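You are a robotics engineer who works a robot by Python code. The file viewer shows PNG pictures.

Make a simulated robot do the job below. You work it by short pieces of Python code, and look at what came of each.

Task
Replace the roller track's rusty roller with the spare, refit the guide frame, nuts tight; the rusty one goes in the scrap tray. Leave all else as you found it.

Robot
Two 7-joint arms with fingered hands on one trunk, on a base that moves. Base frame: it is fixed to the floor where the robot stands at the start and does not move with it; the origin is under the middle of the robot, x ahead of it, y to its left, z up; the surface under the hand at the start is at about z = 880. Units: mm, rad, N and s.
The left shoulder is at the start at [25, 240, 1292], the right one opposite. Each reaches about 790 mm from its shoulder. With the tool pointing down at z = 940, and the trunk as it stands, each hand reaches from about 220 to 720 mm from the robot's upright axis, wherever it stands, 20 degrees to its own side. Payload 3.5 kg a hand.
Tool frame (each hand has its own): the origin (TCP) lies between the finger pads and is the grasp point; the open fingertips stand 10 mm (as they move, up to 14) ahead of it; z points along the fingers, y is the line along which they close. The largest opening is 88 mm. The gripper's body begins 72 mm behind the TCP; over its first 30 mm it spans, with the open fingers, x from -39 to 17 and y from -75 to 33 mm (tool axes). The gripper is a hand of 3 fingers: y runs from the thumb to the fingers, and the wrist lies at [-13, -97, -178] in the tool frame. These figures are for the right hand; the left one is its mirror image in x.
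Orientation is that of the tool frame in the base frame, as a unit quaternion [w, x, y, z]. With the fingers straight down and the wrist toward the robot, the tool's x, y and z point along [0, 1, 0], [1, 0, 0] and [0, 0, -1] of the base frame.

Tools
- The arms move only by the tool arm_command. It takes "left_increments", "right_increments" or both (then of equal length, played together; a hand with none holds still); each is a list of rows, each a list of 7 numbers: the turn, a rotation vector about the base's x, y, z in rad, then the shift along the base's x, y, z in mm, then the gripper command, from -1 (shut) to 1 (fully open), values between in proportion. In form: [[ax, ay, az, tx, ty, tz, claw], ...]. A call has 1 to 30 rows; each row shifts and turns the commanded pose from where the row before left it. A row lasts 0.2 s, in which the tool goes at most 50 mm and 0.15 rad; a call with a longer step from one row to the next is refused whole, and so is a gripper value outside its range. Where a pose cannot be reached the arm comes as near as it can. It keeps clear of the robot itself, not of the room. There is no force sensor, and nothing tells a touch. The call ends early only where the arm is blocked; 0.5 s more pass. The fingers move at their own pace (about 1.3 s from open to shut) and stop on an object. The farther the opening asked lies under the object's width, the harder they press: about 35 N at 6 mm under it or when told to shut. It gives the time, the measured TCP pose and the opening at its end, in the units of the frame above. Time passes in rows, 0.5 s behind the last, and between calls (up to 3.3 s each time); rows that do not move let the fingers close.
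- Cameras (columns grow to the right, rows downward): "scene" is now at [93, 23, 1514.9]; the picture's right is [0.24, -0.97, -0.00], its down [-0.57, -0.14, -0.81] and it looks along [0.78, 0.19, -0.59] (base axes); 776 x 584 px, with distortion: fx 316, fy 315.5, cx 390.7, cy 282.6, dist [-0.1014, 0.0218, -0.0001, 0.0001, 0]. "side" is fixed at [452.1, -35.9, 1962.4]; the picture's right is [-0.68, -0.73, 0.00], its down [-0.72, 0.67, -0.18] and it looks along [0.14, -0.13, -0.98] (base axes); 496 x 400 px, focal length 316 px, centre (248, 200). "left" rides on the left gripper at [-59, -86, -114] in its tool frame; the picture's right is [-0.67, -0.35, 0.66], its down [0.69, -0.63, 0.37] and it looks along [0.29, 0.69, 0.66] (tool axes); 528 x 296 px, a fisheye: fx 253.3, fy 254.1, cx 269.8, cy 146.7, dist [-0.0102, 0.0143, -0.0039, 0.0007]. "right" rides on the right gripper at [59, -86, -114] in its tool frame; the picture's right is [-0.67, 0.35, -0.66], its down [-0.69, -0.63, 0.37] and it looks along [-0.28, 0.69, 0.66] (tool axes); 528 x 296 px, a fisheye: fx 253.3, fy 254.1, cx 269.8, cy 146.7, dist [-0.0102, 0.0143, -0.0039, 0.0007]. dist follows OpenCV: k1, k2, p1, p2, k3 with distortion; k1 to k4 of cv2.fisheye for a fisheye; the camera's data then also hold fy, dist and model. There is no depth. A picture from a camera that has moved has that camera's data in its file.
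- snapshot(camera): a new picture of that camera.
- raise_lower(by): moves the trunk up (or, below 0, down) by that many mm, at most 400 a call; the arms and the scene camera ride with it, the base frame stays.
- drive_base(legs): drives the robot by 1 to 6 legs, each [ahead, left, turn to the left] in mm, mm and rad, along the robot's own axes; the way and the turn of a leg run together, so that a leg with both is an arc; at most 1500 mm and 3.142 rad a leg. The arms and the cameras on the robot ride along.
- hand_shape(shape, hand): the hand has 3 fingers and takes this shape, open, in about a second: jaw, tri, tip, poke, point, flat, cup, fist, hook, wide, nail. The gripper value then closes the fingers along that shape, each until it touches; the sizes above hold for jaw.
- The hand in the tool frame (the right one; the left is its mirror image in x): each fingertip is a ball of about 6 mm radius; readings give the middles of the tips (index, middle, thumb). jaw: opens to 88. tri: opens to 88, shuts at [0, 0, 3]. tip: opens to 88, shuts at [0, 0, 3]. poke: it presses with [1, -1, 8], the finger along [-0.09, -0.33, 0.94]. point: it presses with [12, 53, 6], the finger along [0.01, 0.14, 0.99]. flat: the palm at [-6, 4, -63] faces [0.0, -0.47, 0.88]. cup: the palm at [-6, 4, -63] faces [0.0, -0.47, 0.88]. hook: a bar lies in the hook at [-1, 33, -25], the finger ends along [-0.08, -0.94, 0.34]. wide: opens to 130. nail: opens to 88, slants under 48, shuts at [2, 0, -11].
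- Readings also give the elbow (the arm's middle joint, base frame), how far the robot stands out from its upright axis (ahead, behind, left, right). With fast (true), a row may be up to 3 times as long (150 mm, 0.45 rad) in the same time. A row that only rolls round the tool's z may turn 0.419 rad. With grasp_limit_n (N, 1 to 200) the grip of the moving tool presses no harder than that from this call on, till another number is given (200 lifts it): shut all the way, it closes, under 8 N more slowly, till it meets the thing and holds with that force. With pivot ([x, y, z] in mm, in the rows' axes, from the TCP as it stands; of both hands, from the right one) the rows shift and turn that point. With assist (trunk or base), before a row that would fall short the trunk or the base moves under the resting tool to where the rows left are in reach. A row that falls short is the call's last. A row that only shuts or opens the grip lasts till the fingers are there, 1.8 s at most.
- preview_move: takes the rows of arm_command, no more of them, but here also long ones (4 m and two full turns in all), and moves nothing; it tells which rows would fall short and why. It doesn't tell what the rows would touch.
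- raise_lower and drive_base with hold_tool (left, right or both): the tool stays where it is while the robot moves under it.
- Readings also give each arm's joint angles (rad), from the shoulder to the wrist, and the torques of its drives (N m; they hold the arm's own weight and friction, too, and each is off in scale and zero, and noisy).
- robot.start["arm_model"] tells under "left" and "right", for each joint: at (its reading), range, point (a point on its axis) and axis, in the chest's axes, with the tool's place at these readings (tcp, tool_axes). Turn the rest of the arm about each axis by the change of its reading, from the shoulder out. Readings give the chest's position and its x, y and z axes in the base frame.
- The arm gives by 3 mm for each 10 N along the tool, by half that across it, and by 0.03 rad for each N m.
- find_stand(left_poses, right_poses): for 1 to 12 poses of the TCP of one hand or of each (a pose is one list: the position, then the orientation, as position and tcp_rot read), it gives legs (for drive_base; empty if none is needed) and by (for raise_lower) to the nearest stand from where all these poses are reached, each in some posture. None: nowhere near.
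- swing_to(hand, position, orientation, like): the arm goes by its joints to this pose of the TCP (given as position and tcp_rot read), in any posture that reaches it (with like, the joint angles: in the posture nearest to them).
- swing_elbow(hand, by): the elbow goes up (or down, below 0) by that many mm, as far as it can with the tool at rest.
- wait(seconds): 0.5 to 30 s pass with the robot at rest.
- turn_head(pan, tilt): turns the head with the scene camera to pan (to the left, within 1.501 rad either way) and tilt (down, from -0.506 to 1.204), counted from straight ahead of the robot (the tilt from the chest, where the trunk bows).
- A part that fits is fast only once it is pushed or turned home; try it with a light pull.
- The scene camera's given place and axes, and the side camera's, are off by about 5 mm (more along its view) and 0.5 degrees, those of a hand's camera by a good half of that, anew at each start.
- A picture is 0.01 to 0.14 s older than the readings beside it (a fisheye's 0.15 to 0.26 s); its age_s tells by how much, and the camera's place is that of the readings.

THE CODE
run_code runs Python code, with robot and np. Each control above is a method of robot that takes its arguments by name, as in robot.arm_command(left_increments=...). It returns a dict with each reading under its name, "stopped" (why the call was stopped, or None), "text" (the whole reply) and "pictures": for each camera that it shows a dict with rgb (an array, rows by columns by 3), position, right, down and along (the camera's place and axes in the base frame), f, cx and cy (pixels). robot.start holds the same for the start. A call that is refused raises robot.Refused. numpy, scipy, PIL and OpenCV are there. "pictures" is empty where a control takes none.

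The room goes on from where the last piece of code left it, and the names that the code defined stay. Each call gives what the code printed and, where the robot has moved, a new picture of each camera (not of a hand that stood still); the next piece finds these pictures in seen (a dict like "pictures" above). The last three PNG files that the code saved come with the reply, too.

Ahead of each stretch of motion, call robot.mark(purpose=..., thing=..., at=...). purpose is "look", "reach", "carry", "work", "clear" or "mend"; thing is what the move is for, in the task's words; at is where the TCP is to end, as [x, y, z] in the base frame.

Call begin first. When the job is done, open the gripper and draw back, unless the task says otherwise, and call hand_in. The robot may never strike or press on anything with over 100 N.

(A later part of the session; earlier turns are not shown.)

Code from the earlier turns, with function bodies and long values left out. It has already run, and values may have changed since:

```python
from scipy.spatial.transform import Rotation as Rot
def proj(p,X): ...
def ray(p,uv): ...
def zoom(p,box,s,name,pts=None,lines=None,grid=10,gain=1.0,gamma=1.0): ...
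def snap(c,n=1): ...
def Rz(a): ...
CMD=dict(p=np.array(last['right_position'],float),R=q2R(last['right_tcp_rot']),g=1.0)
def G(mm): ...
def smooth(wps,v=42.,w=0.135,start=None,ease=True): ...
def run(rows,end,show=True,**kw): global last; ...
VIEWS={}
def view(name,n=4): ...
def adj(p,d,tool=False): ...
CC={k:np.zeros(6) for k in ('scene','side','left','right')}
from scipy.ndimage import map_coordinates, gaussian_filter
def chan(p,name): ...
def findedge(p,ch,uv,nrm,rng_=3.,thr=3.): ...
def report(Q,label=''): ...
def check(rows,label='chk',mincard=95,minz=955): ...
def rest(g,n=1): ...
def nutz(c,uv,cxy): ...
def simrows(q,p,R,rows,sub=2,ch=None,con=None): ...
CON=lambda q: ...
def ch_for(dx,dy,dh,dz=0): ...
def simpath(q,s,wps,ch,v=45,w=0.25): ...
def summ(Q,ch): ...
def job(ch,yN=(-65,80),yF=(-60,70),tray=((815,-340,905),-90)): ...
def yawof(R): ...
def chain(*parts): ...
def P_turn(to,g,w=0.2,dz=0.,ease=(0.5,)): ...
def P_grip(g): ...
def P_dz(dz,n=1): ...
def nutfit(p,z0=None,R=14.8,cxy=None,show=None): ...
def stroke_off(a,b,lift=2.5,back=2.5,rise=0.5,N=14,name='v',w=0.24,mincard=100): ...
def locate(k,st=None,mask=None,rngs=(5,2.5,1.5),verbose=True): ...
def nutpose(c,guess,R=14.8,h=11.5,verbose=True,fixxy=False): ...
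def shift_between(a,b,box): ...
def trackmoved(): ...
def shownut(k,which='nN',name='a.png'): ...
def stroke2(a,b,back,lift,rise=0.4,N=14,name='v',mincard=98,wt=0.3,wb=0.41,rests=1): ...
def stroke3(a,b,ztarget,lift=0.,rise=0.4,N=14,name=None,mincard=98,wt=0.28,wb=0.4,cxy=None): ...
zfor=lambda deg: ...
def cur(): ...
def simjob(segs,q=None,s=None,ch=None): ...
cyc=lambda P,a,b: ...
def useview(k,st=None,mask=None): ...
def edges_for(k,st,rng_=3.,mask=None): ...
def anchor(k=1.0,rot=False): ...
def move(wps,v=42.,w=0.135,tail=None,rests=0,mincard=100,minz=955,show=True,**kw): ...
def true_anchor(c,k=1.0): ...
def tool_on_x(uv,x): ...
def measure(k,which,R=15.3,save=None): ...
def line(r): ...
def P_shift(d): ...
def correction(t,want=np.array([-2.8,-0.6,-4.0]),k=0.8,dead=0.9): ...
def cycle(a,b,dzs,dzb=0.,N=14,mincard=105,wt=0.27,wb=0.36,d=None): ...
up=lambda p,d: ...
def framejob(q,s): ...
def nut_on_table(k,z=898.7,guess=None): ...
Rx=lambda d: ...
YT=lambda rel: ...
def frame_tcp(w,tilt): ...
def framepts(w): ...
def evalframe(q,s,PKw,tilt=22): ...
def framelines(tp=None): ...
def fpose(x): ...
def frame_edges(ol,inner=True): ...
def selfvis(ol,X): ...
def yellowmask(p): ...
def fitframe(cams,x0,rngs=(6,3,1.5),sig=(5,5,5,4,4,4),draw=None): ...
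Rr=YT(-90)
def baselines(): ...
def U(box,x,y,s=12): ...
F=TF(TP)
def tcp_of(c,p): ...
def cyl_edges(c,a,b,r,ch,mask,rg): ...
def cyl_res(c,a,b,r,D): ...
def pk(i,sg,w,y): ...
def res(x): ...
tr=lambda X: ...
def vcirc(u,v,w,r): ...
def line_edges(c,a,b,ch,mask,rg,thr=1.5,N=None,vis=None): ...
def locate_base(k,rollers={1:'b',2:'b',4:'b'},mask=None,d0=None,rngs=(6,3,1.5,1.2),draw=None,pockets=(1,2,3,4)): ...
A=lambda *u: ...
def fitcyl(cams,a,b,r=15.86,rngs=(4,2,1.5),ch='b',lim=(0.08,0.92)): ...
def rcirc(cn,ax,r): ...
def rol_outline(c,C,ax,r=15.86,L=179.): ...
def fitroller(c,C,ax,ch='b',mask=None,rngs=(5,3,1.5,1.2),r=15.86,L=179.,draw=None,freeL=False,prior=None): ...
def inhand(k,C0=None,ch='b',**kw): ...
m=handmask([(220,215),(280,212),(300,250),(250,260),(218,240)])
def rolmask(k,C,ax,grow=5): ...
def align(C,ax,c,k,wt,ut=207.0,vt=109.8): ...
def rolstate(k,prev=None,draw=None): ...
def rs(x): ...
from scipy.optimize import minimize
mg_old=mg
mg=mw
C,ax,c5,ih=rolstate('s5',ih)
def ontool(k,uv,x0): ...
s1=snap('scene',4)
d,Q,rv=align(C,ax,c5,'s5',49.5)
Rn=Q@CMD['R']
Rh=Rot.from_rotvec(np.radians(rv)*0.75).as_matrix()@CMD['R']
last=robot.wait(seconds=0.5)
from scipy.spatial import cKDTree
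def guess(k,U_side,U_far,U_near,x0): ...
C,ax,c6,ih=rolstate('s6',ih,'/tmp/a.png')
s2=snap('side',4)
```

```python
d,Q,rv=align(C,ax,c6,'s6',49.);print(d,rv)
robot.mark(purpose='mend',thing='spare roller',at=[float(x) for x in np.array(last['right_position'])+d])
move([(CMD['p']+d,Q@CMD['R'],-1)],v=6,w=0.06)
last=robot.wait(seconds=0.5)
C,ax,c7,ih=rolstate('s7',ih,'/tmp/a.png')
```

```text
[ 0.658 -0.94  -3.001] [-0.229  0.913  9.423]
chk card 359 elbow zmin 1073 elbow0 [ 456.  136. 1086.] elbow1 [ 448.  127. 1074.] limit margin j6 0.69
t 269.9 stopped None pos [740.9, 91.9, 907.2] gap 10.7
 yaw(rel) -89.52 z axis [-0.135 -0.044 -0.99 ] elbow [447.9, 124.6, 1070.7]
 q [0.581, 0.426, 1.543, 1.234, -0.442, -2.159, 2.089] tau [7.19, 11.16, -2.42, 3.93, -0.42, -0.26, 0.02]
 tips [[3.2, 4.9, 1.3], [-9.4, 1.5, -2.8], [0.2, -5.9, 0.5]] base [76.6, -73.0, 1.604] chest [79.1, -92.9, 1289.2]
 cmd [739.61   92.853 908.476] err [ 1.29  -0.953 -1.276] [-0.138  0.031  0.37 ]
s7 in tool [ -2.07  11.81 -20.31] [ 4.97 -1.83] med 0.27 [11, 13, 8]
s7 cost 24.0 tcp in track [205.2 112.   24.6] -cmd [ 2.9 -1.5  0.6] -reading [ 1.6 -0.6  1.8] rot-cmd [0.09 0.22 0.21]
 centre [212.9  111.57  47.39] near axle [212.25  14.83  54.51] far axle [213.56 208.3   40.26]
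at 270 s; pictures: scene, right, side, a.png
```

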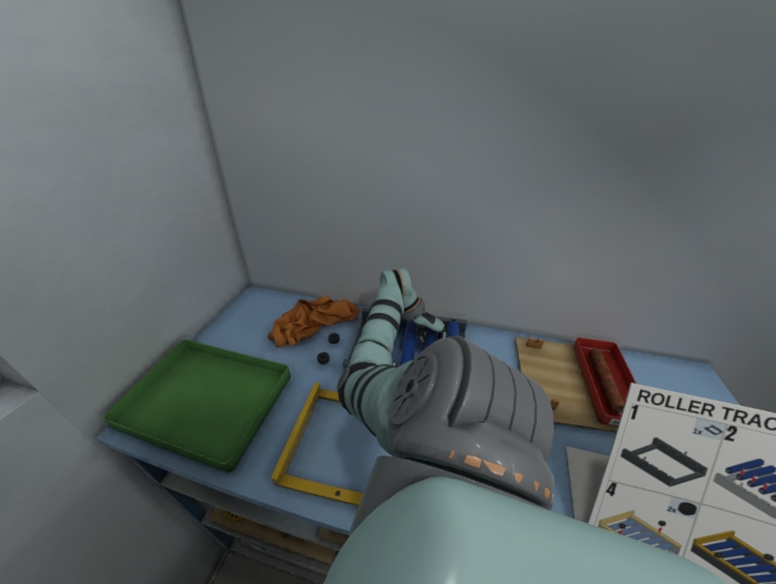

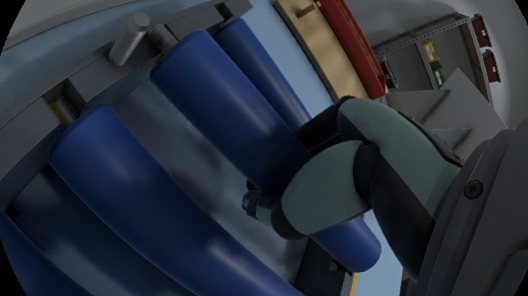

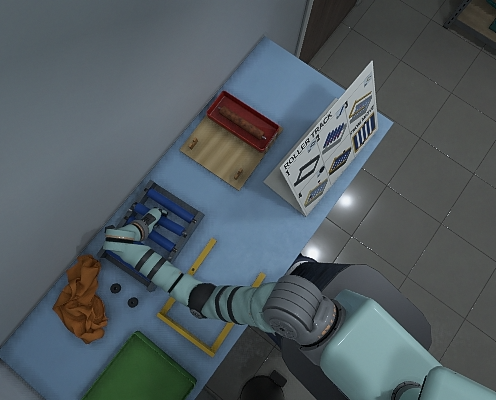

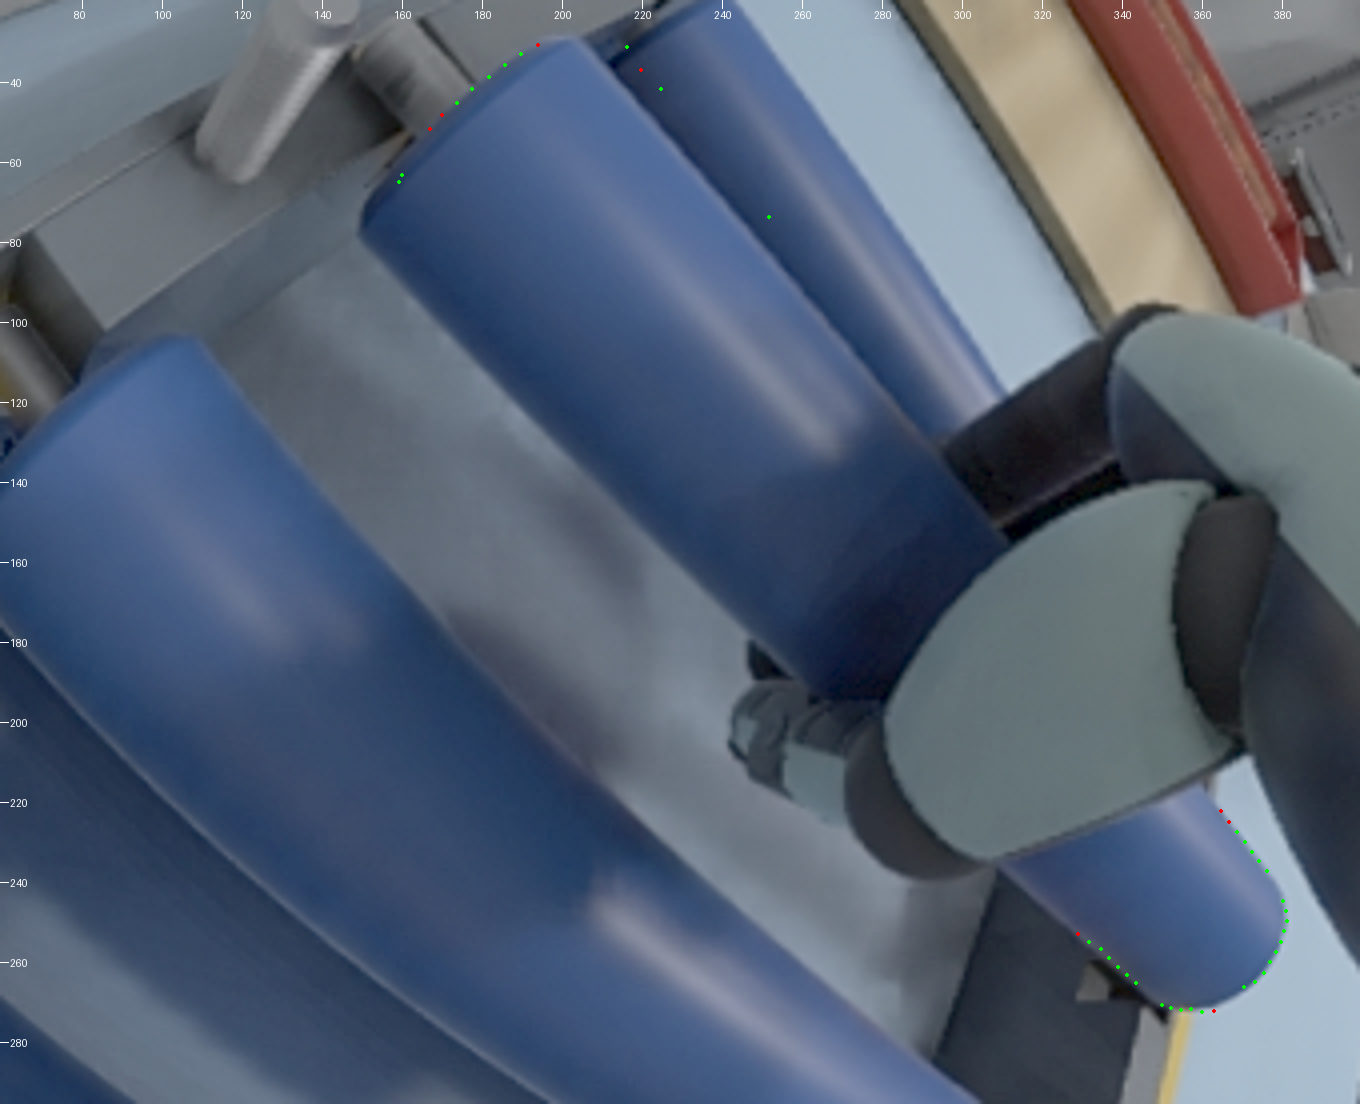

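```python
_chan=chan
def findedge2(p,uv,nrm,rng_=3.,thr=2.5):
    a=p['rgb'].astype(float);a=255*(a/255)**0.7;s=np.arange(-rng_-0.5,rng_+0.51,0.1);tg=np.stack([-nrm[:,1],nrm[:,0]],1);g=0
    for ch in range(3):
        im=gaussian_filter(a[...,ch],0.5);val=0
        for k in(-2,-1,0,1,2):
            Q=uv[:,None,:]+nrm[:,None,:]*s[None,:,None]+k*tg[:,None,:];val=val+map_coordinates(im,[Q[...,1],Q[...,0]],order=3,mode='nearest')/5
        g=g+(val[:,10:]-val[:,:-10])**2
    g=np.sqrt(g);ss=s[5:-5];i=g.argmax(1);ok=(g.max(1)>thr)&(i>0)&(i<len(ss)-1)
    return uv+nrm*ss[i][:,None],ok
_fe=findedge
def findedge(p,ch,uv,nrm,rng_=3.,thr=3.):
    return findedge2(p,uv,nrm,rng_) if ch=='c' else _fe(p,ch,uv,nrm,rng_,thr)
def rolstate(k,prev,draw=None,new=True,rngs=(4,2.5,1.5,1.2),ch='c'):
    p=view(k,4) if new else VIEWS[k]
    c=adj(p,CC['right']);C_,ax_,L,md,n=fitroller(c,p['tcp']+p['R']@prev[0],p['R']@prev[1],ch,mg,r=16,L=177.7,rngs=rngs);o=(C_,ax_,p['R'].T@(C_-p['tcp']),p['R'].T@ax_)
    print(k,'in tool',o[2].round(2),np.degrees(o[3][1:]).round(2),'med %.2f'%md,n)
    cc=locate_base(k,mask=rolmask(k,o[0],o[1],3))
    Qc=cc['R_t']@p['R'].T
    C,ax,L,md,n=fitroller(cc,cc['tcp_t']+Qc@(o[0]-p['tcp']),Qc@o[1],ch,mg,r=16,L=177.7,draw=draw,rngs=(1.5,1.2))
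    print(' centre',tr(C).round(2),'near axle',tr(C-ax*97).round(2),'far axle',tr(C+ax*97).round(2))
    return C,ax,cc,(o[2],o[3])
ih=guess('s7',[(160,89),(200,131),(245,174),(222,46),(260,91),(290,126),(315,241),(340,263),(372,230)],[(160,61),(177,42),(194,30)],[(381,249),(375,263),(361,271)],[-5,3,-24,-3,-10])
C,ax,c7,ih=rolstate('s7',ih,'/tmp/a.png',new=False)
C_,ax_,c_,ih_=rolstate('s7',ih,new=False,ch='b',rngs=(1.5,1.2))
s2=snap('side',4);zoom(s2,(90,170,220,300),8,'/tmp/b.png',gamma=0.7)
```

```text
[ -5.592   1.448 -25.519  -0.073  -0.116] 4.436492745757753
s7 in tool [ -5.31   1.36 -24.94] [-3.9  -6.29] med 0.19 [18, 55, 14]
s7 cost 22.2 tcp in track [205.2 112.   24.6] -cmd [ 2.9 -1.5  0.6] -reading [ 1.5 -0.6  1.8] rot-cmd [0.1  0.22 0.2 ]
 centre [206.47 110.35  50.04] near axle [213.96  13.7   53.38] far axle [198.97 207.    46.7 ]
s7 in tool [ -5.28   1.58 -24.68] [-3.91 -6.06] med 0.17 [16, 46, 12]
s7 cost 21.9 tcp in track [205.2 112.   24.6] -cmd [ 2.9 -1.5  0.6] -reading [ 1.5 -0.6  1.8] rot-cmd [0.11 0.22 0.2 ]
 centre [206.68 110.34  49.79] near axle [214.19  13.7   53.52] far axle [199.17 206.97  46.06]
at 270 s; pictures: a.png, b.png
```

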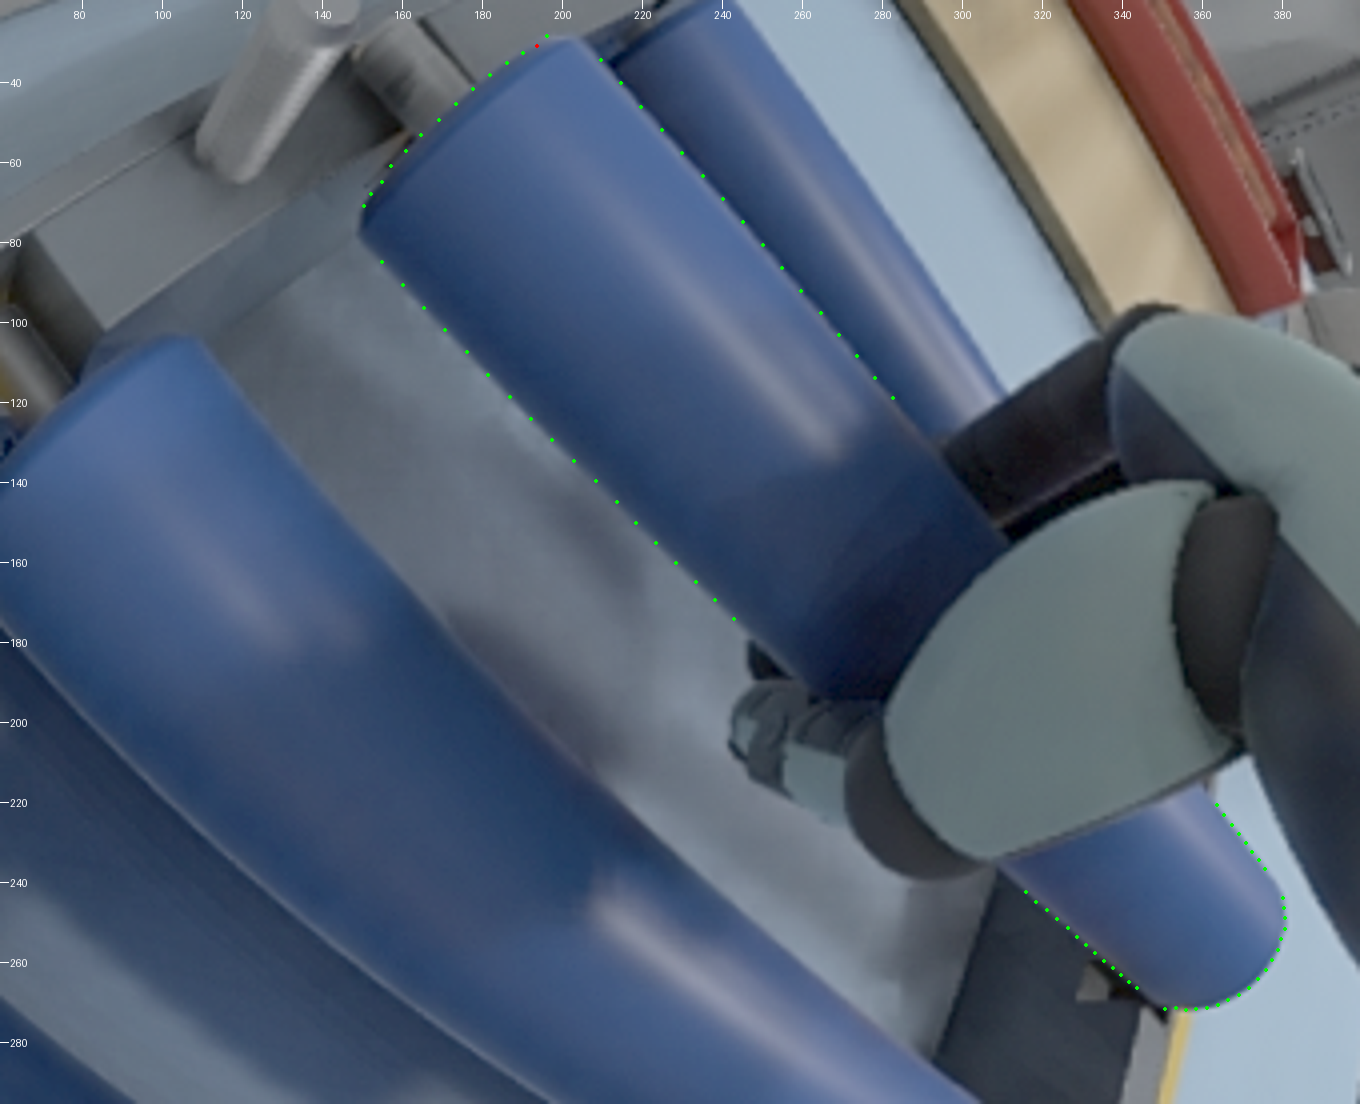

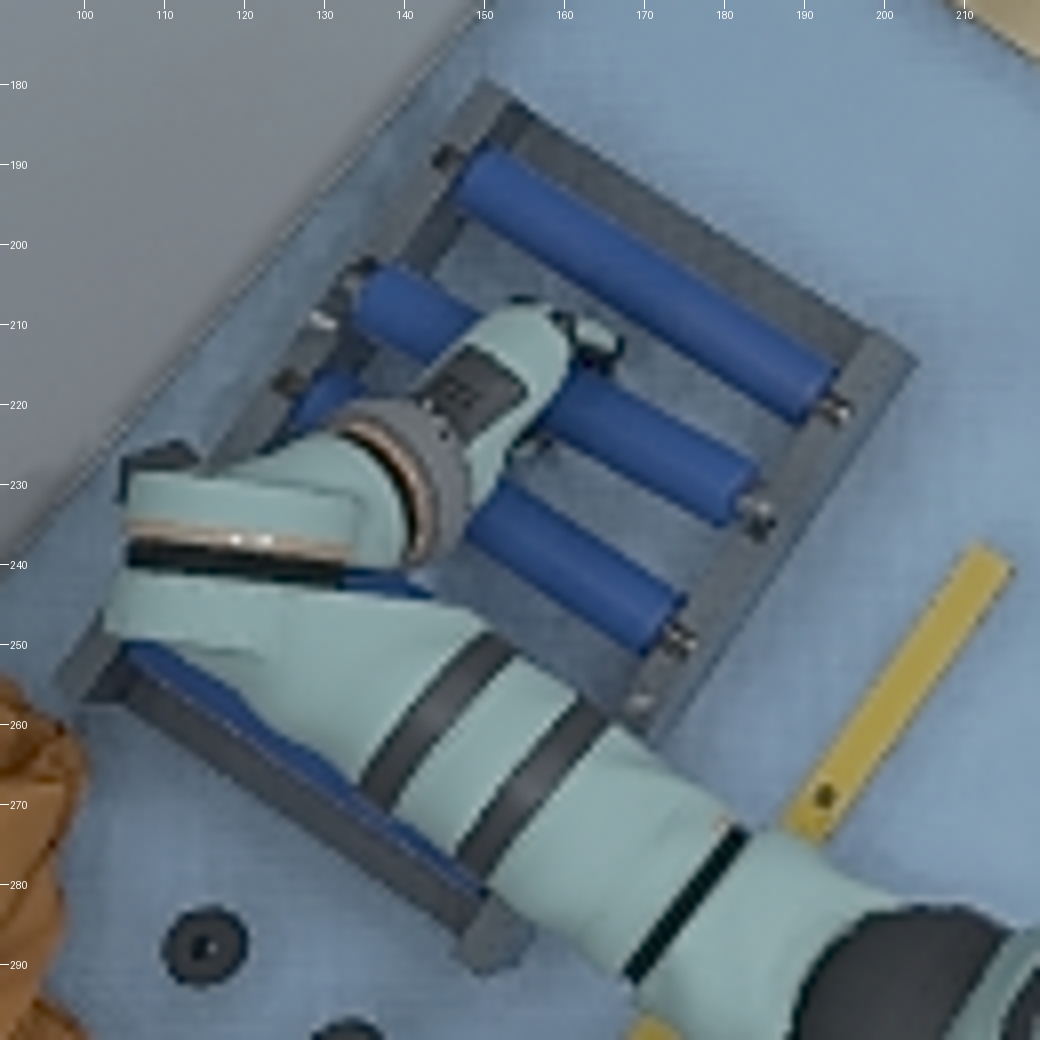

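```python
n_,f_=tr(C-ax*97),tr(C+ax*97)
yaw=np.arctan2(n_[0]-f_[0],f_[1]-n_[1]);print(np.degrees(yaw))   # CCW offset
Q=Rz(-yaw);tcp=c7['tcp_t'];Cn=F(206.8,110.,tr(C)[2]);d=Cn+Q@(tcp-C)-tcp;print(d,tr(Cn+Q@ax*97),tr(Cn-Q@ax*97))
robot.mark(purpose='carry',thing='spare roller',at=[float(x) for x in np.array(last['right_position'])+d+[0,0,-12]])
R1=Q@CMD['R'];p1=CMD['p']+d
r1,e1=smooth([(p1,R1,-1)],v=6,w=0.016)
r2,e2=smooth([(p1+[0,0,-6.5],R1,-1)],v=3.,start=e1)
check(r1+r2);run(r1+r2,e2)
last=robot.wait(seconds=0.5)
C,ax,c8,ih=rolstate('s8',ih,'/tmp/a.png')
s2=snap('side',4);zoom(s2,(90,170,220,300),8,'/tmp/b.png',gamma=0.7)
```

```text
4.435193352232717
[-0.135 -0.512  0.   ] [206.8   206.943  46.705] [206.8    13.057  53.382]
chk card 359 elbow zmin 1073 elbow0 [ 450.  126. 1073.] elbow1 [ 456.  128. 1078.] limit margin j6 0.68
t 272.6 stopped None pos [740.4, 91.4, 900.1] gap 9.9
 yaw(rel) -94.26 z axis [-0.137 -0.034 -0.99 ] elbow [453.6, 128.6, 1081.1]
 q [0.599, 0.456, 1.585, 1.169, -0.468, -2.162, 2.175] tau [6.96, 11.0, -2.48, 4.11, -0.45, -0.27, -0.02]
 tips [[3.2, 4.9, 1.3], [-8.5, 0.2, -1.3], [-1.1, -5.8, 0.0]] base [76.6, -73.0, 1.604] chest [79.1, -92.9, 1289.2]
 cmd [739.475  92.34  901.976] err [ 0.925 -0.94  -1.876] [-0.233 -0.026  0.068]
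s8 in tool [ -4.58   1.53 -25.77] [-4.3  -5.38] med 0.18 [18, 53, 16]
s8 cost 21.2 tcp in track [206.1 111.   17.3] -cmd [ 2.4 -2.2 -0.2] -reading [ 1.4 -1.1  1.5] rot-cmd [-0.04 -0.1   0.18]
 centre [207.4  110.    43.44] near axle [208.03  13.1   47.86] far axle [206.78 206.9   39.02]
at 273 s; pictures: scene, right, side, a.png, b.png
```

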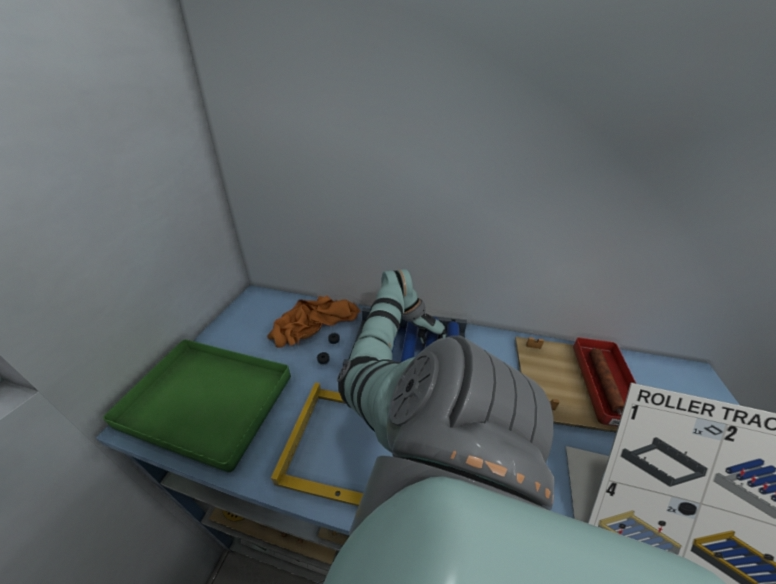

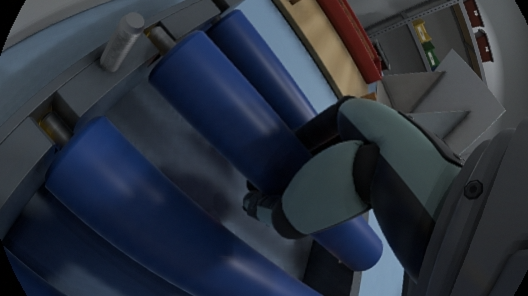

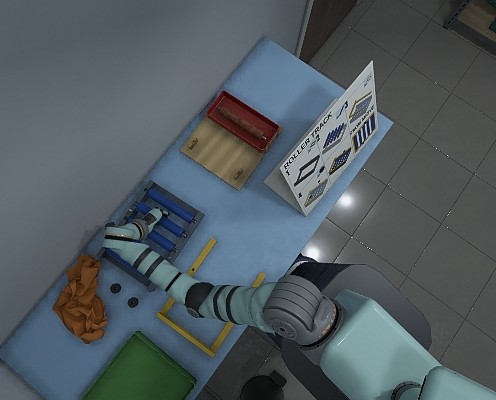

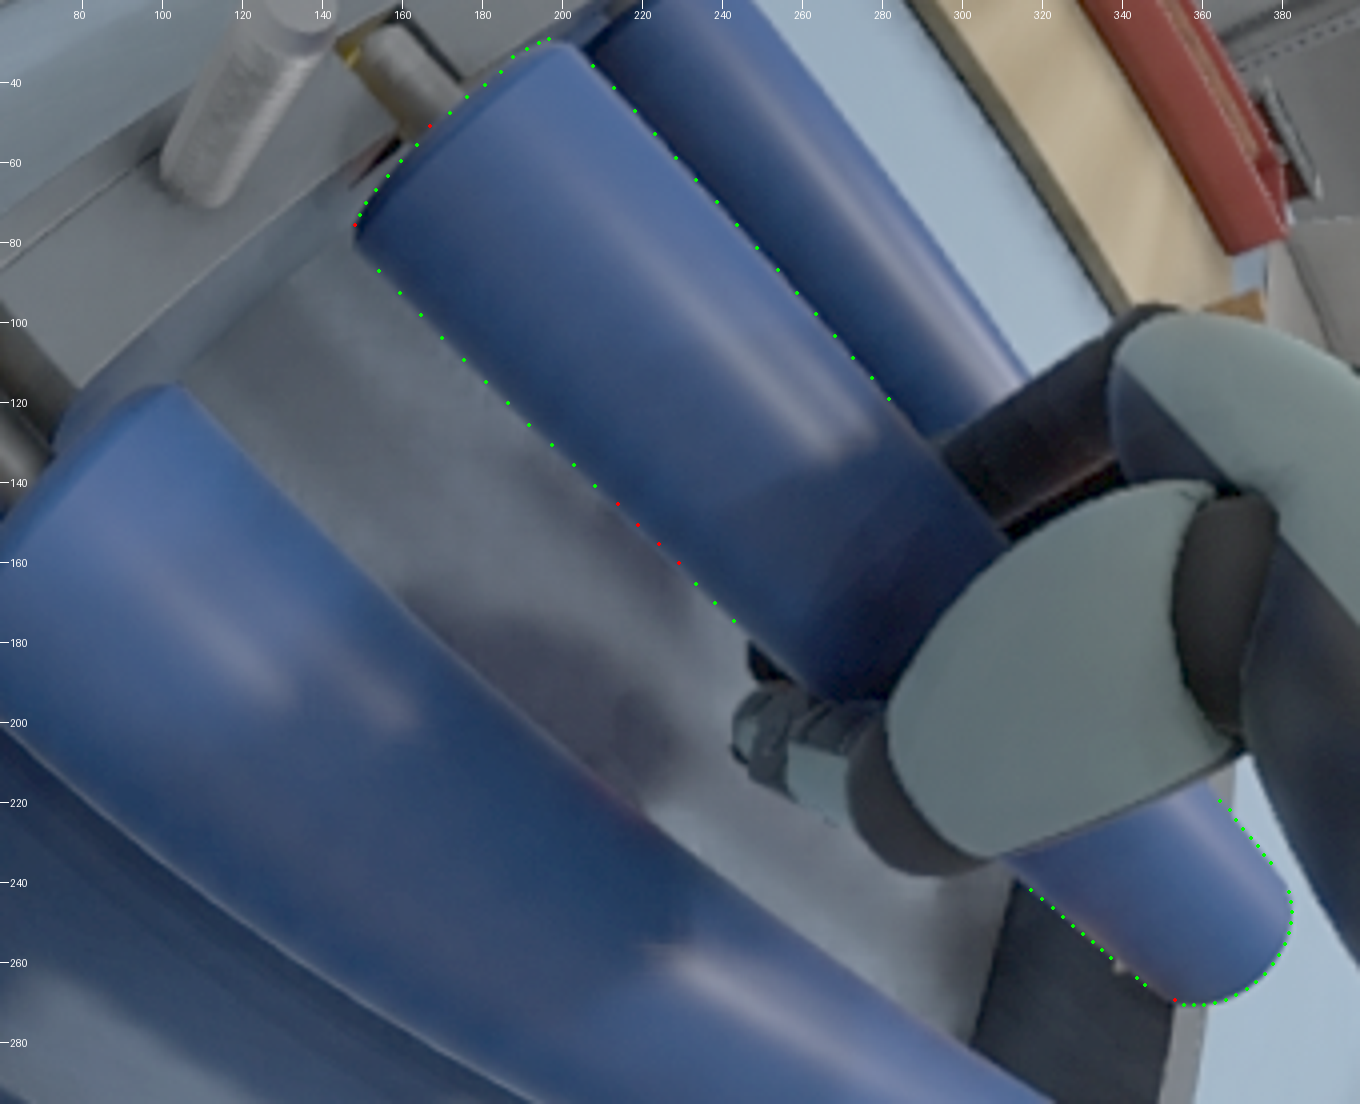

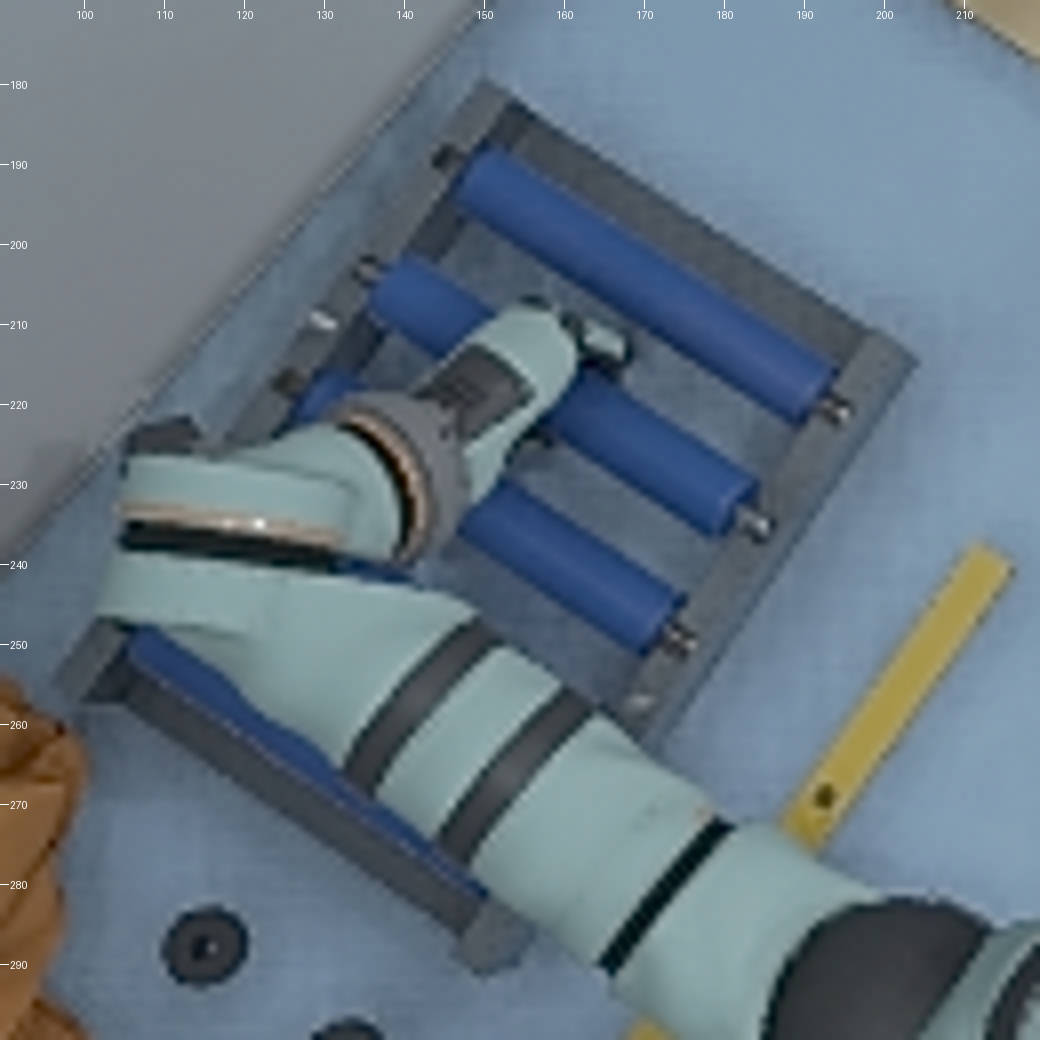

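```python
d,Q,rv=align(C,ax,c8,'s8',35.5,206.8,110.);print(d,rv)
move([(CMD['p']+d,Q@CMD['R'],-1)],v=2.5,w=0.014)
last=robot.wait(seconds=0.5)
C,ax,c9,ih=rolstate('s9',ih,'/tmp/a.png')
s2=snap('side',4);zoom(s2,(90,170,220,300),8,'/tmp/b.png',gamma=0.7)
```

```text
[ 1.022  0.868 -7.862] [ 0.636 -2.534 -0.368]
chk card 358 elbow zmin 1072 elbow0 [ 455.  128. 1078.] elbow1 [ 450.  125. 1073.] limit margin j6 0.71
t 274.6 stopped None pos [741.7, 92.6, 891.9] gap 7.1
 yaw(rel) -94.74 z axis [-0.094 -0.024 -0.995] elbow [447.0, 124.7, 1074.9]
 q [0.586, 0.428, 1.576, 1.187, -0.469, -2.119, 2.196] tau [7.39, 10.65, -2.85, 3.74, -0.37, -0.17, -0.08]
 tips [[5.0, 3.7, 1.2], [-8.9, -0.6, -2.2], [0.0, -5.2, 0.4]] base [76.6, -73.1, 1.604] chest [79.2, -93.1, 1289.2]
 cmd [740.496  93.209 894.114] err [ 1.204 -0.609 -2.214] [-0.339  0.021 -0.039]
s9 in tool [ -3.97   1.66 -28.2 ] [-4.28 -5.58] med 0.21 [18, 49, 12]
s9 cost 19.2 tcp in track [204.4 111.6   9.6] -cmd [ 1.5 -1.2 -0.1] -reading [ 0.5 -0.4  2.2] rot-cmd [-0.06 -0.05  0.14]
 centre [205.84 110.23  38.01] near axle [205.74  13.23  37.79] far axle [205.95 207.23  38.24]
at 275 s; pictures: scene, right, side, a.png, b.png
```

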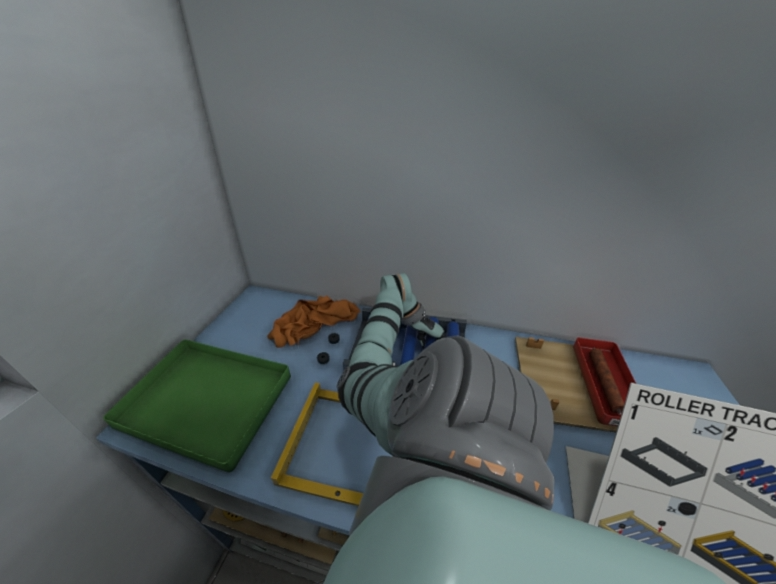

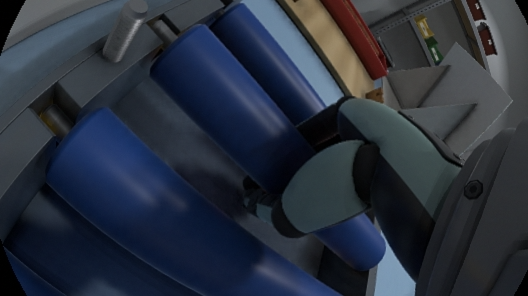

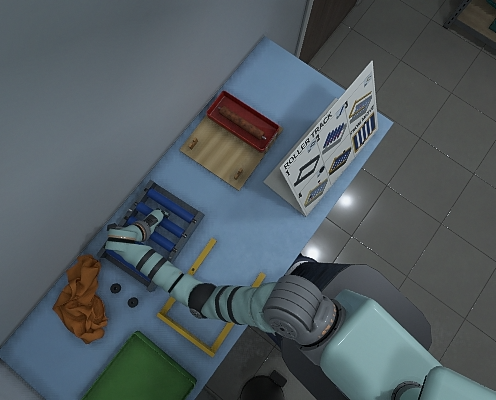

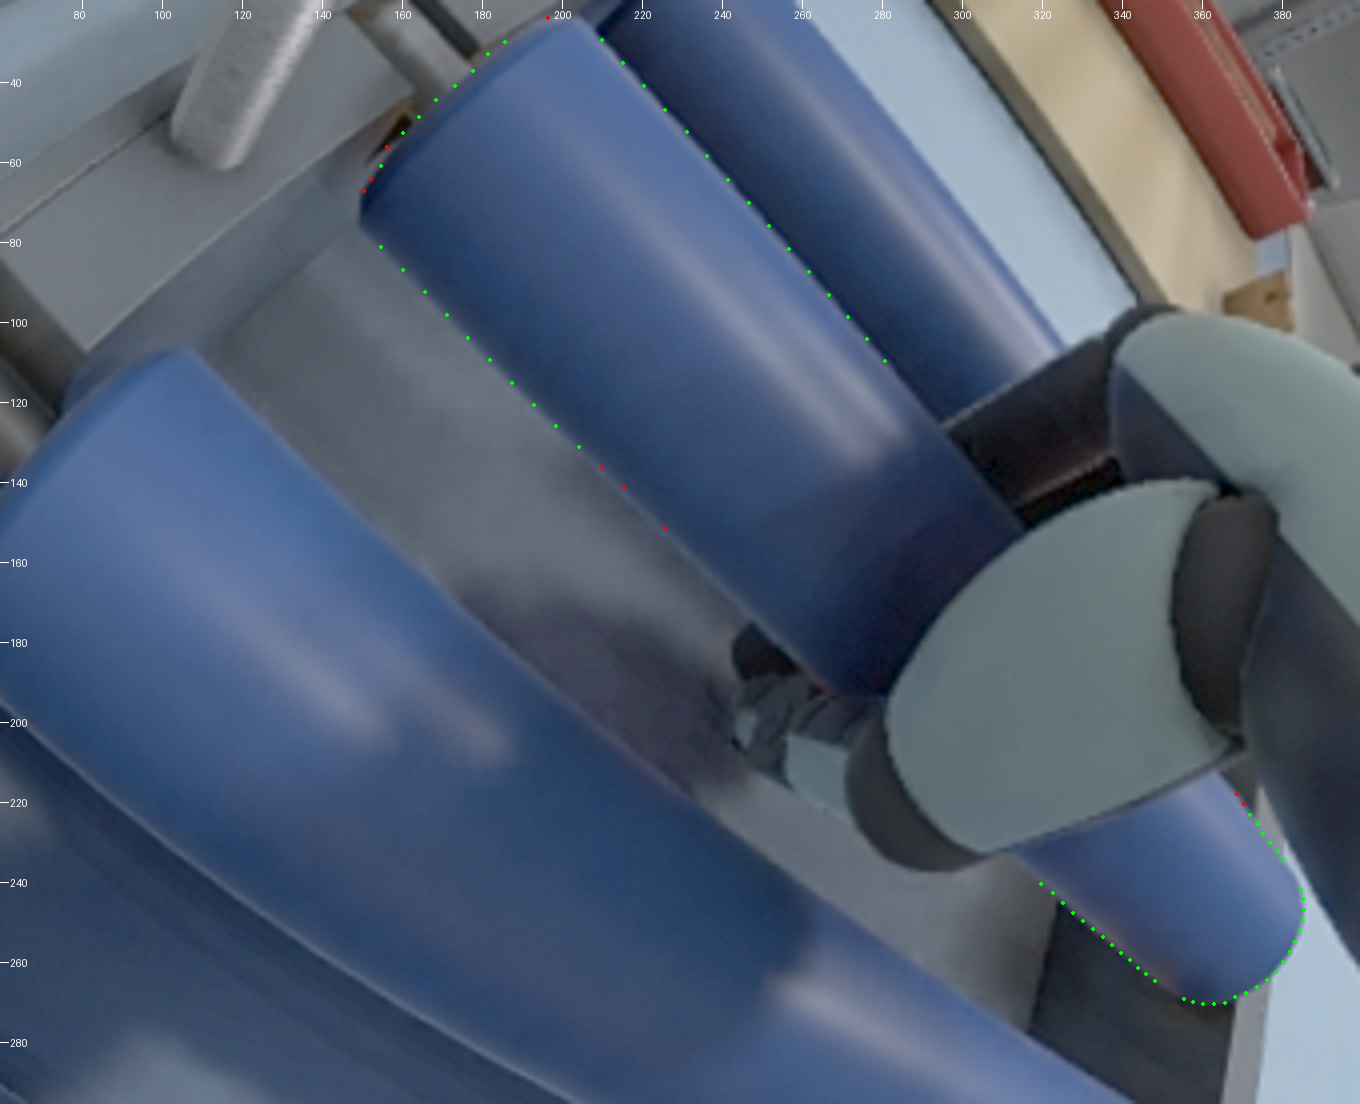

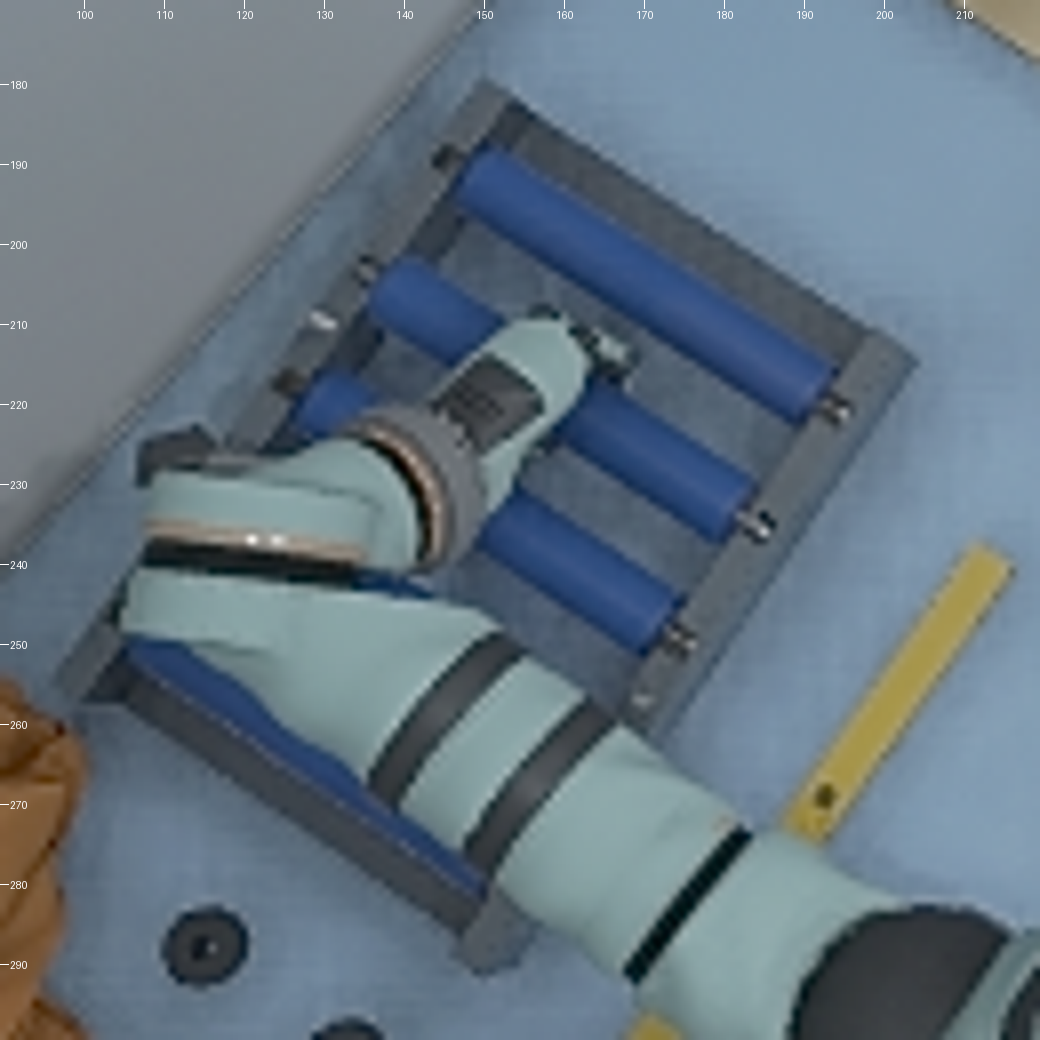

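```python
bvv=F(1,0,0)-F(0,0,0)
robot.mark(purpose='carry',thing='spare roller',at=[742.,90.,916.])
r1,e1=chain(P_grip(G(20)))
rv=Rot.from_matrix(Rr@CMD['R'].T).as_rotvec();rows=list(r1);dp=np.zeros(3)
for dz,du,fr,g in[(6,1.,.15,30),(8,.8,.3,37),(7,.4,.35,39),(3,0,.2,39)]:
    d=bvv*du+[0,0,dz];dp=dp+d;rows.append([float(x) for x in np.r_[rv*fr,d,G(g)]])
check(rows);run(rows,dict(p=CMD['p']+dp,R=Rr,g=G(39)))
last=robot.wait(seconds=0.5)
mg=mg_old
p=view('s10',4)
cc=locate_base('s10',mask=rolmask('s10',F(206.8,110,32),F(0,1,0)-F(0,0,0),8))
for w0 in (30,37):
    C,ax,L,md,n=fitroller(cc,F(206.8,110,w0),F(0,1,0)-F(0,0,0),'c',m,r=16,L=177.7,draw='/tmp/a%d.png'%w0,rngs=(4,2.5,1.5,1.2))
    print(' centre',tr(C).round(2),'near axle',tr(C-ax*97).round(2),'far axle',tr(C+ax*97).round(2),md,n)
```

```text
chk card 358 elbow zmin 1057 elbow0 [ 449.  125. 1073.] elbow1 [ 427.  121. 1058.] limit margin j2 0.74
t 277.4 stopped None pos [741.4, 90.5, 918.0] gap 39.1
 yaw(rel) -90.29 z axis [ 0.    -0.002 -1.   ] elbow [422.1, 123.1, 1061.2]
 q [0.562, 0.342, 1.511, 1.4, -0.442, -2.084, 2.08] tau [4.74, 9.35, -1.03, 4.05, -0.56, -0.27, -0.03]
 tips [[4.5, 25.0, 3.1], [-8.7, 27.3, 2.6], [-0.4, -25.4, 2.7]] base [76.6, -73.0, 1.604] chest [79.1, -91.8, 1290.3]
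 cmd [741.032  91.075 918.114] err [ 0.368 -0.575 -0.114] [-0.114 -0.014 -0.073]
s10 cost 19.3 tcp in track [205.7 110.3  35.4] -cmd [-0.  -0.7  1.7] -reading [ 0.1 -0.5  2.4] rot-cmd [-0.07  0.02 -0.16]
 centre [206.26 109.36  28.87] near axle [206.07  12.37  28.13] far axle [206.46 206.36  29.61] 0.1709421231664825 [17, 51, 17]
 centre [207.59 109.07  39.07] near axle [209.89  12.14  36.29] far axle [205.28 206.01  41.85] 0.17525790332269503 [11, 33, 16]
at 278 s; pictures: scene, right, side, a30.png, a37.png
```

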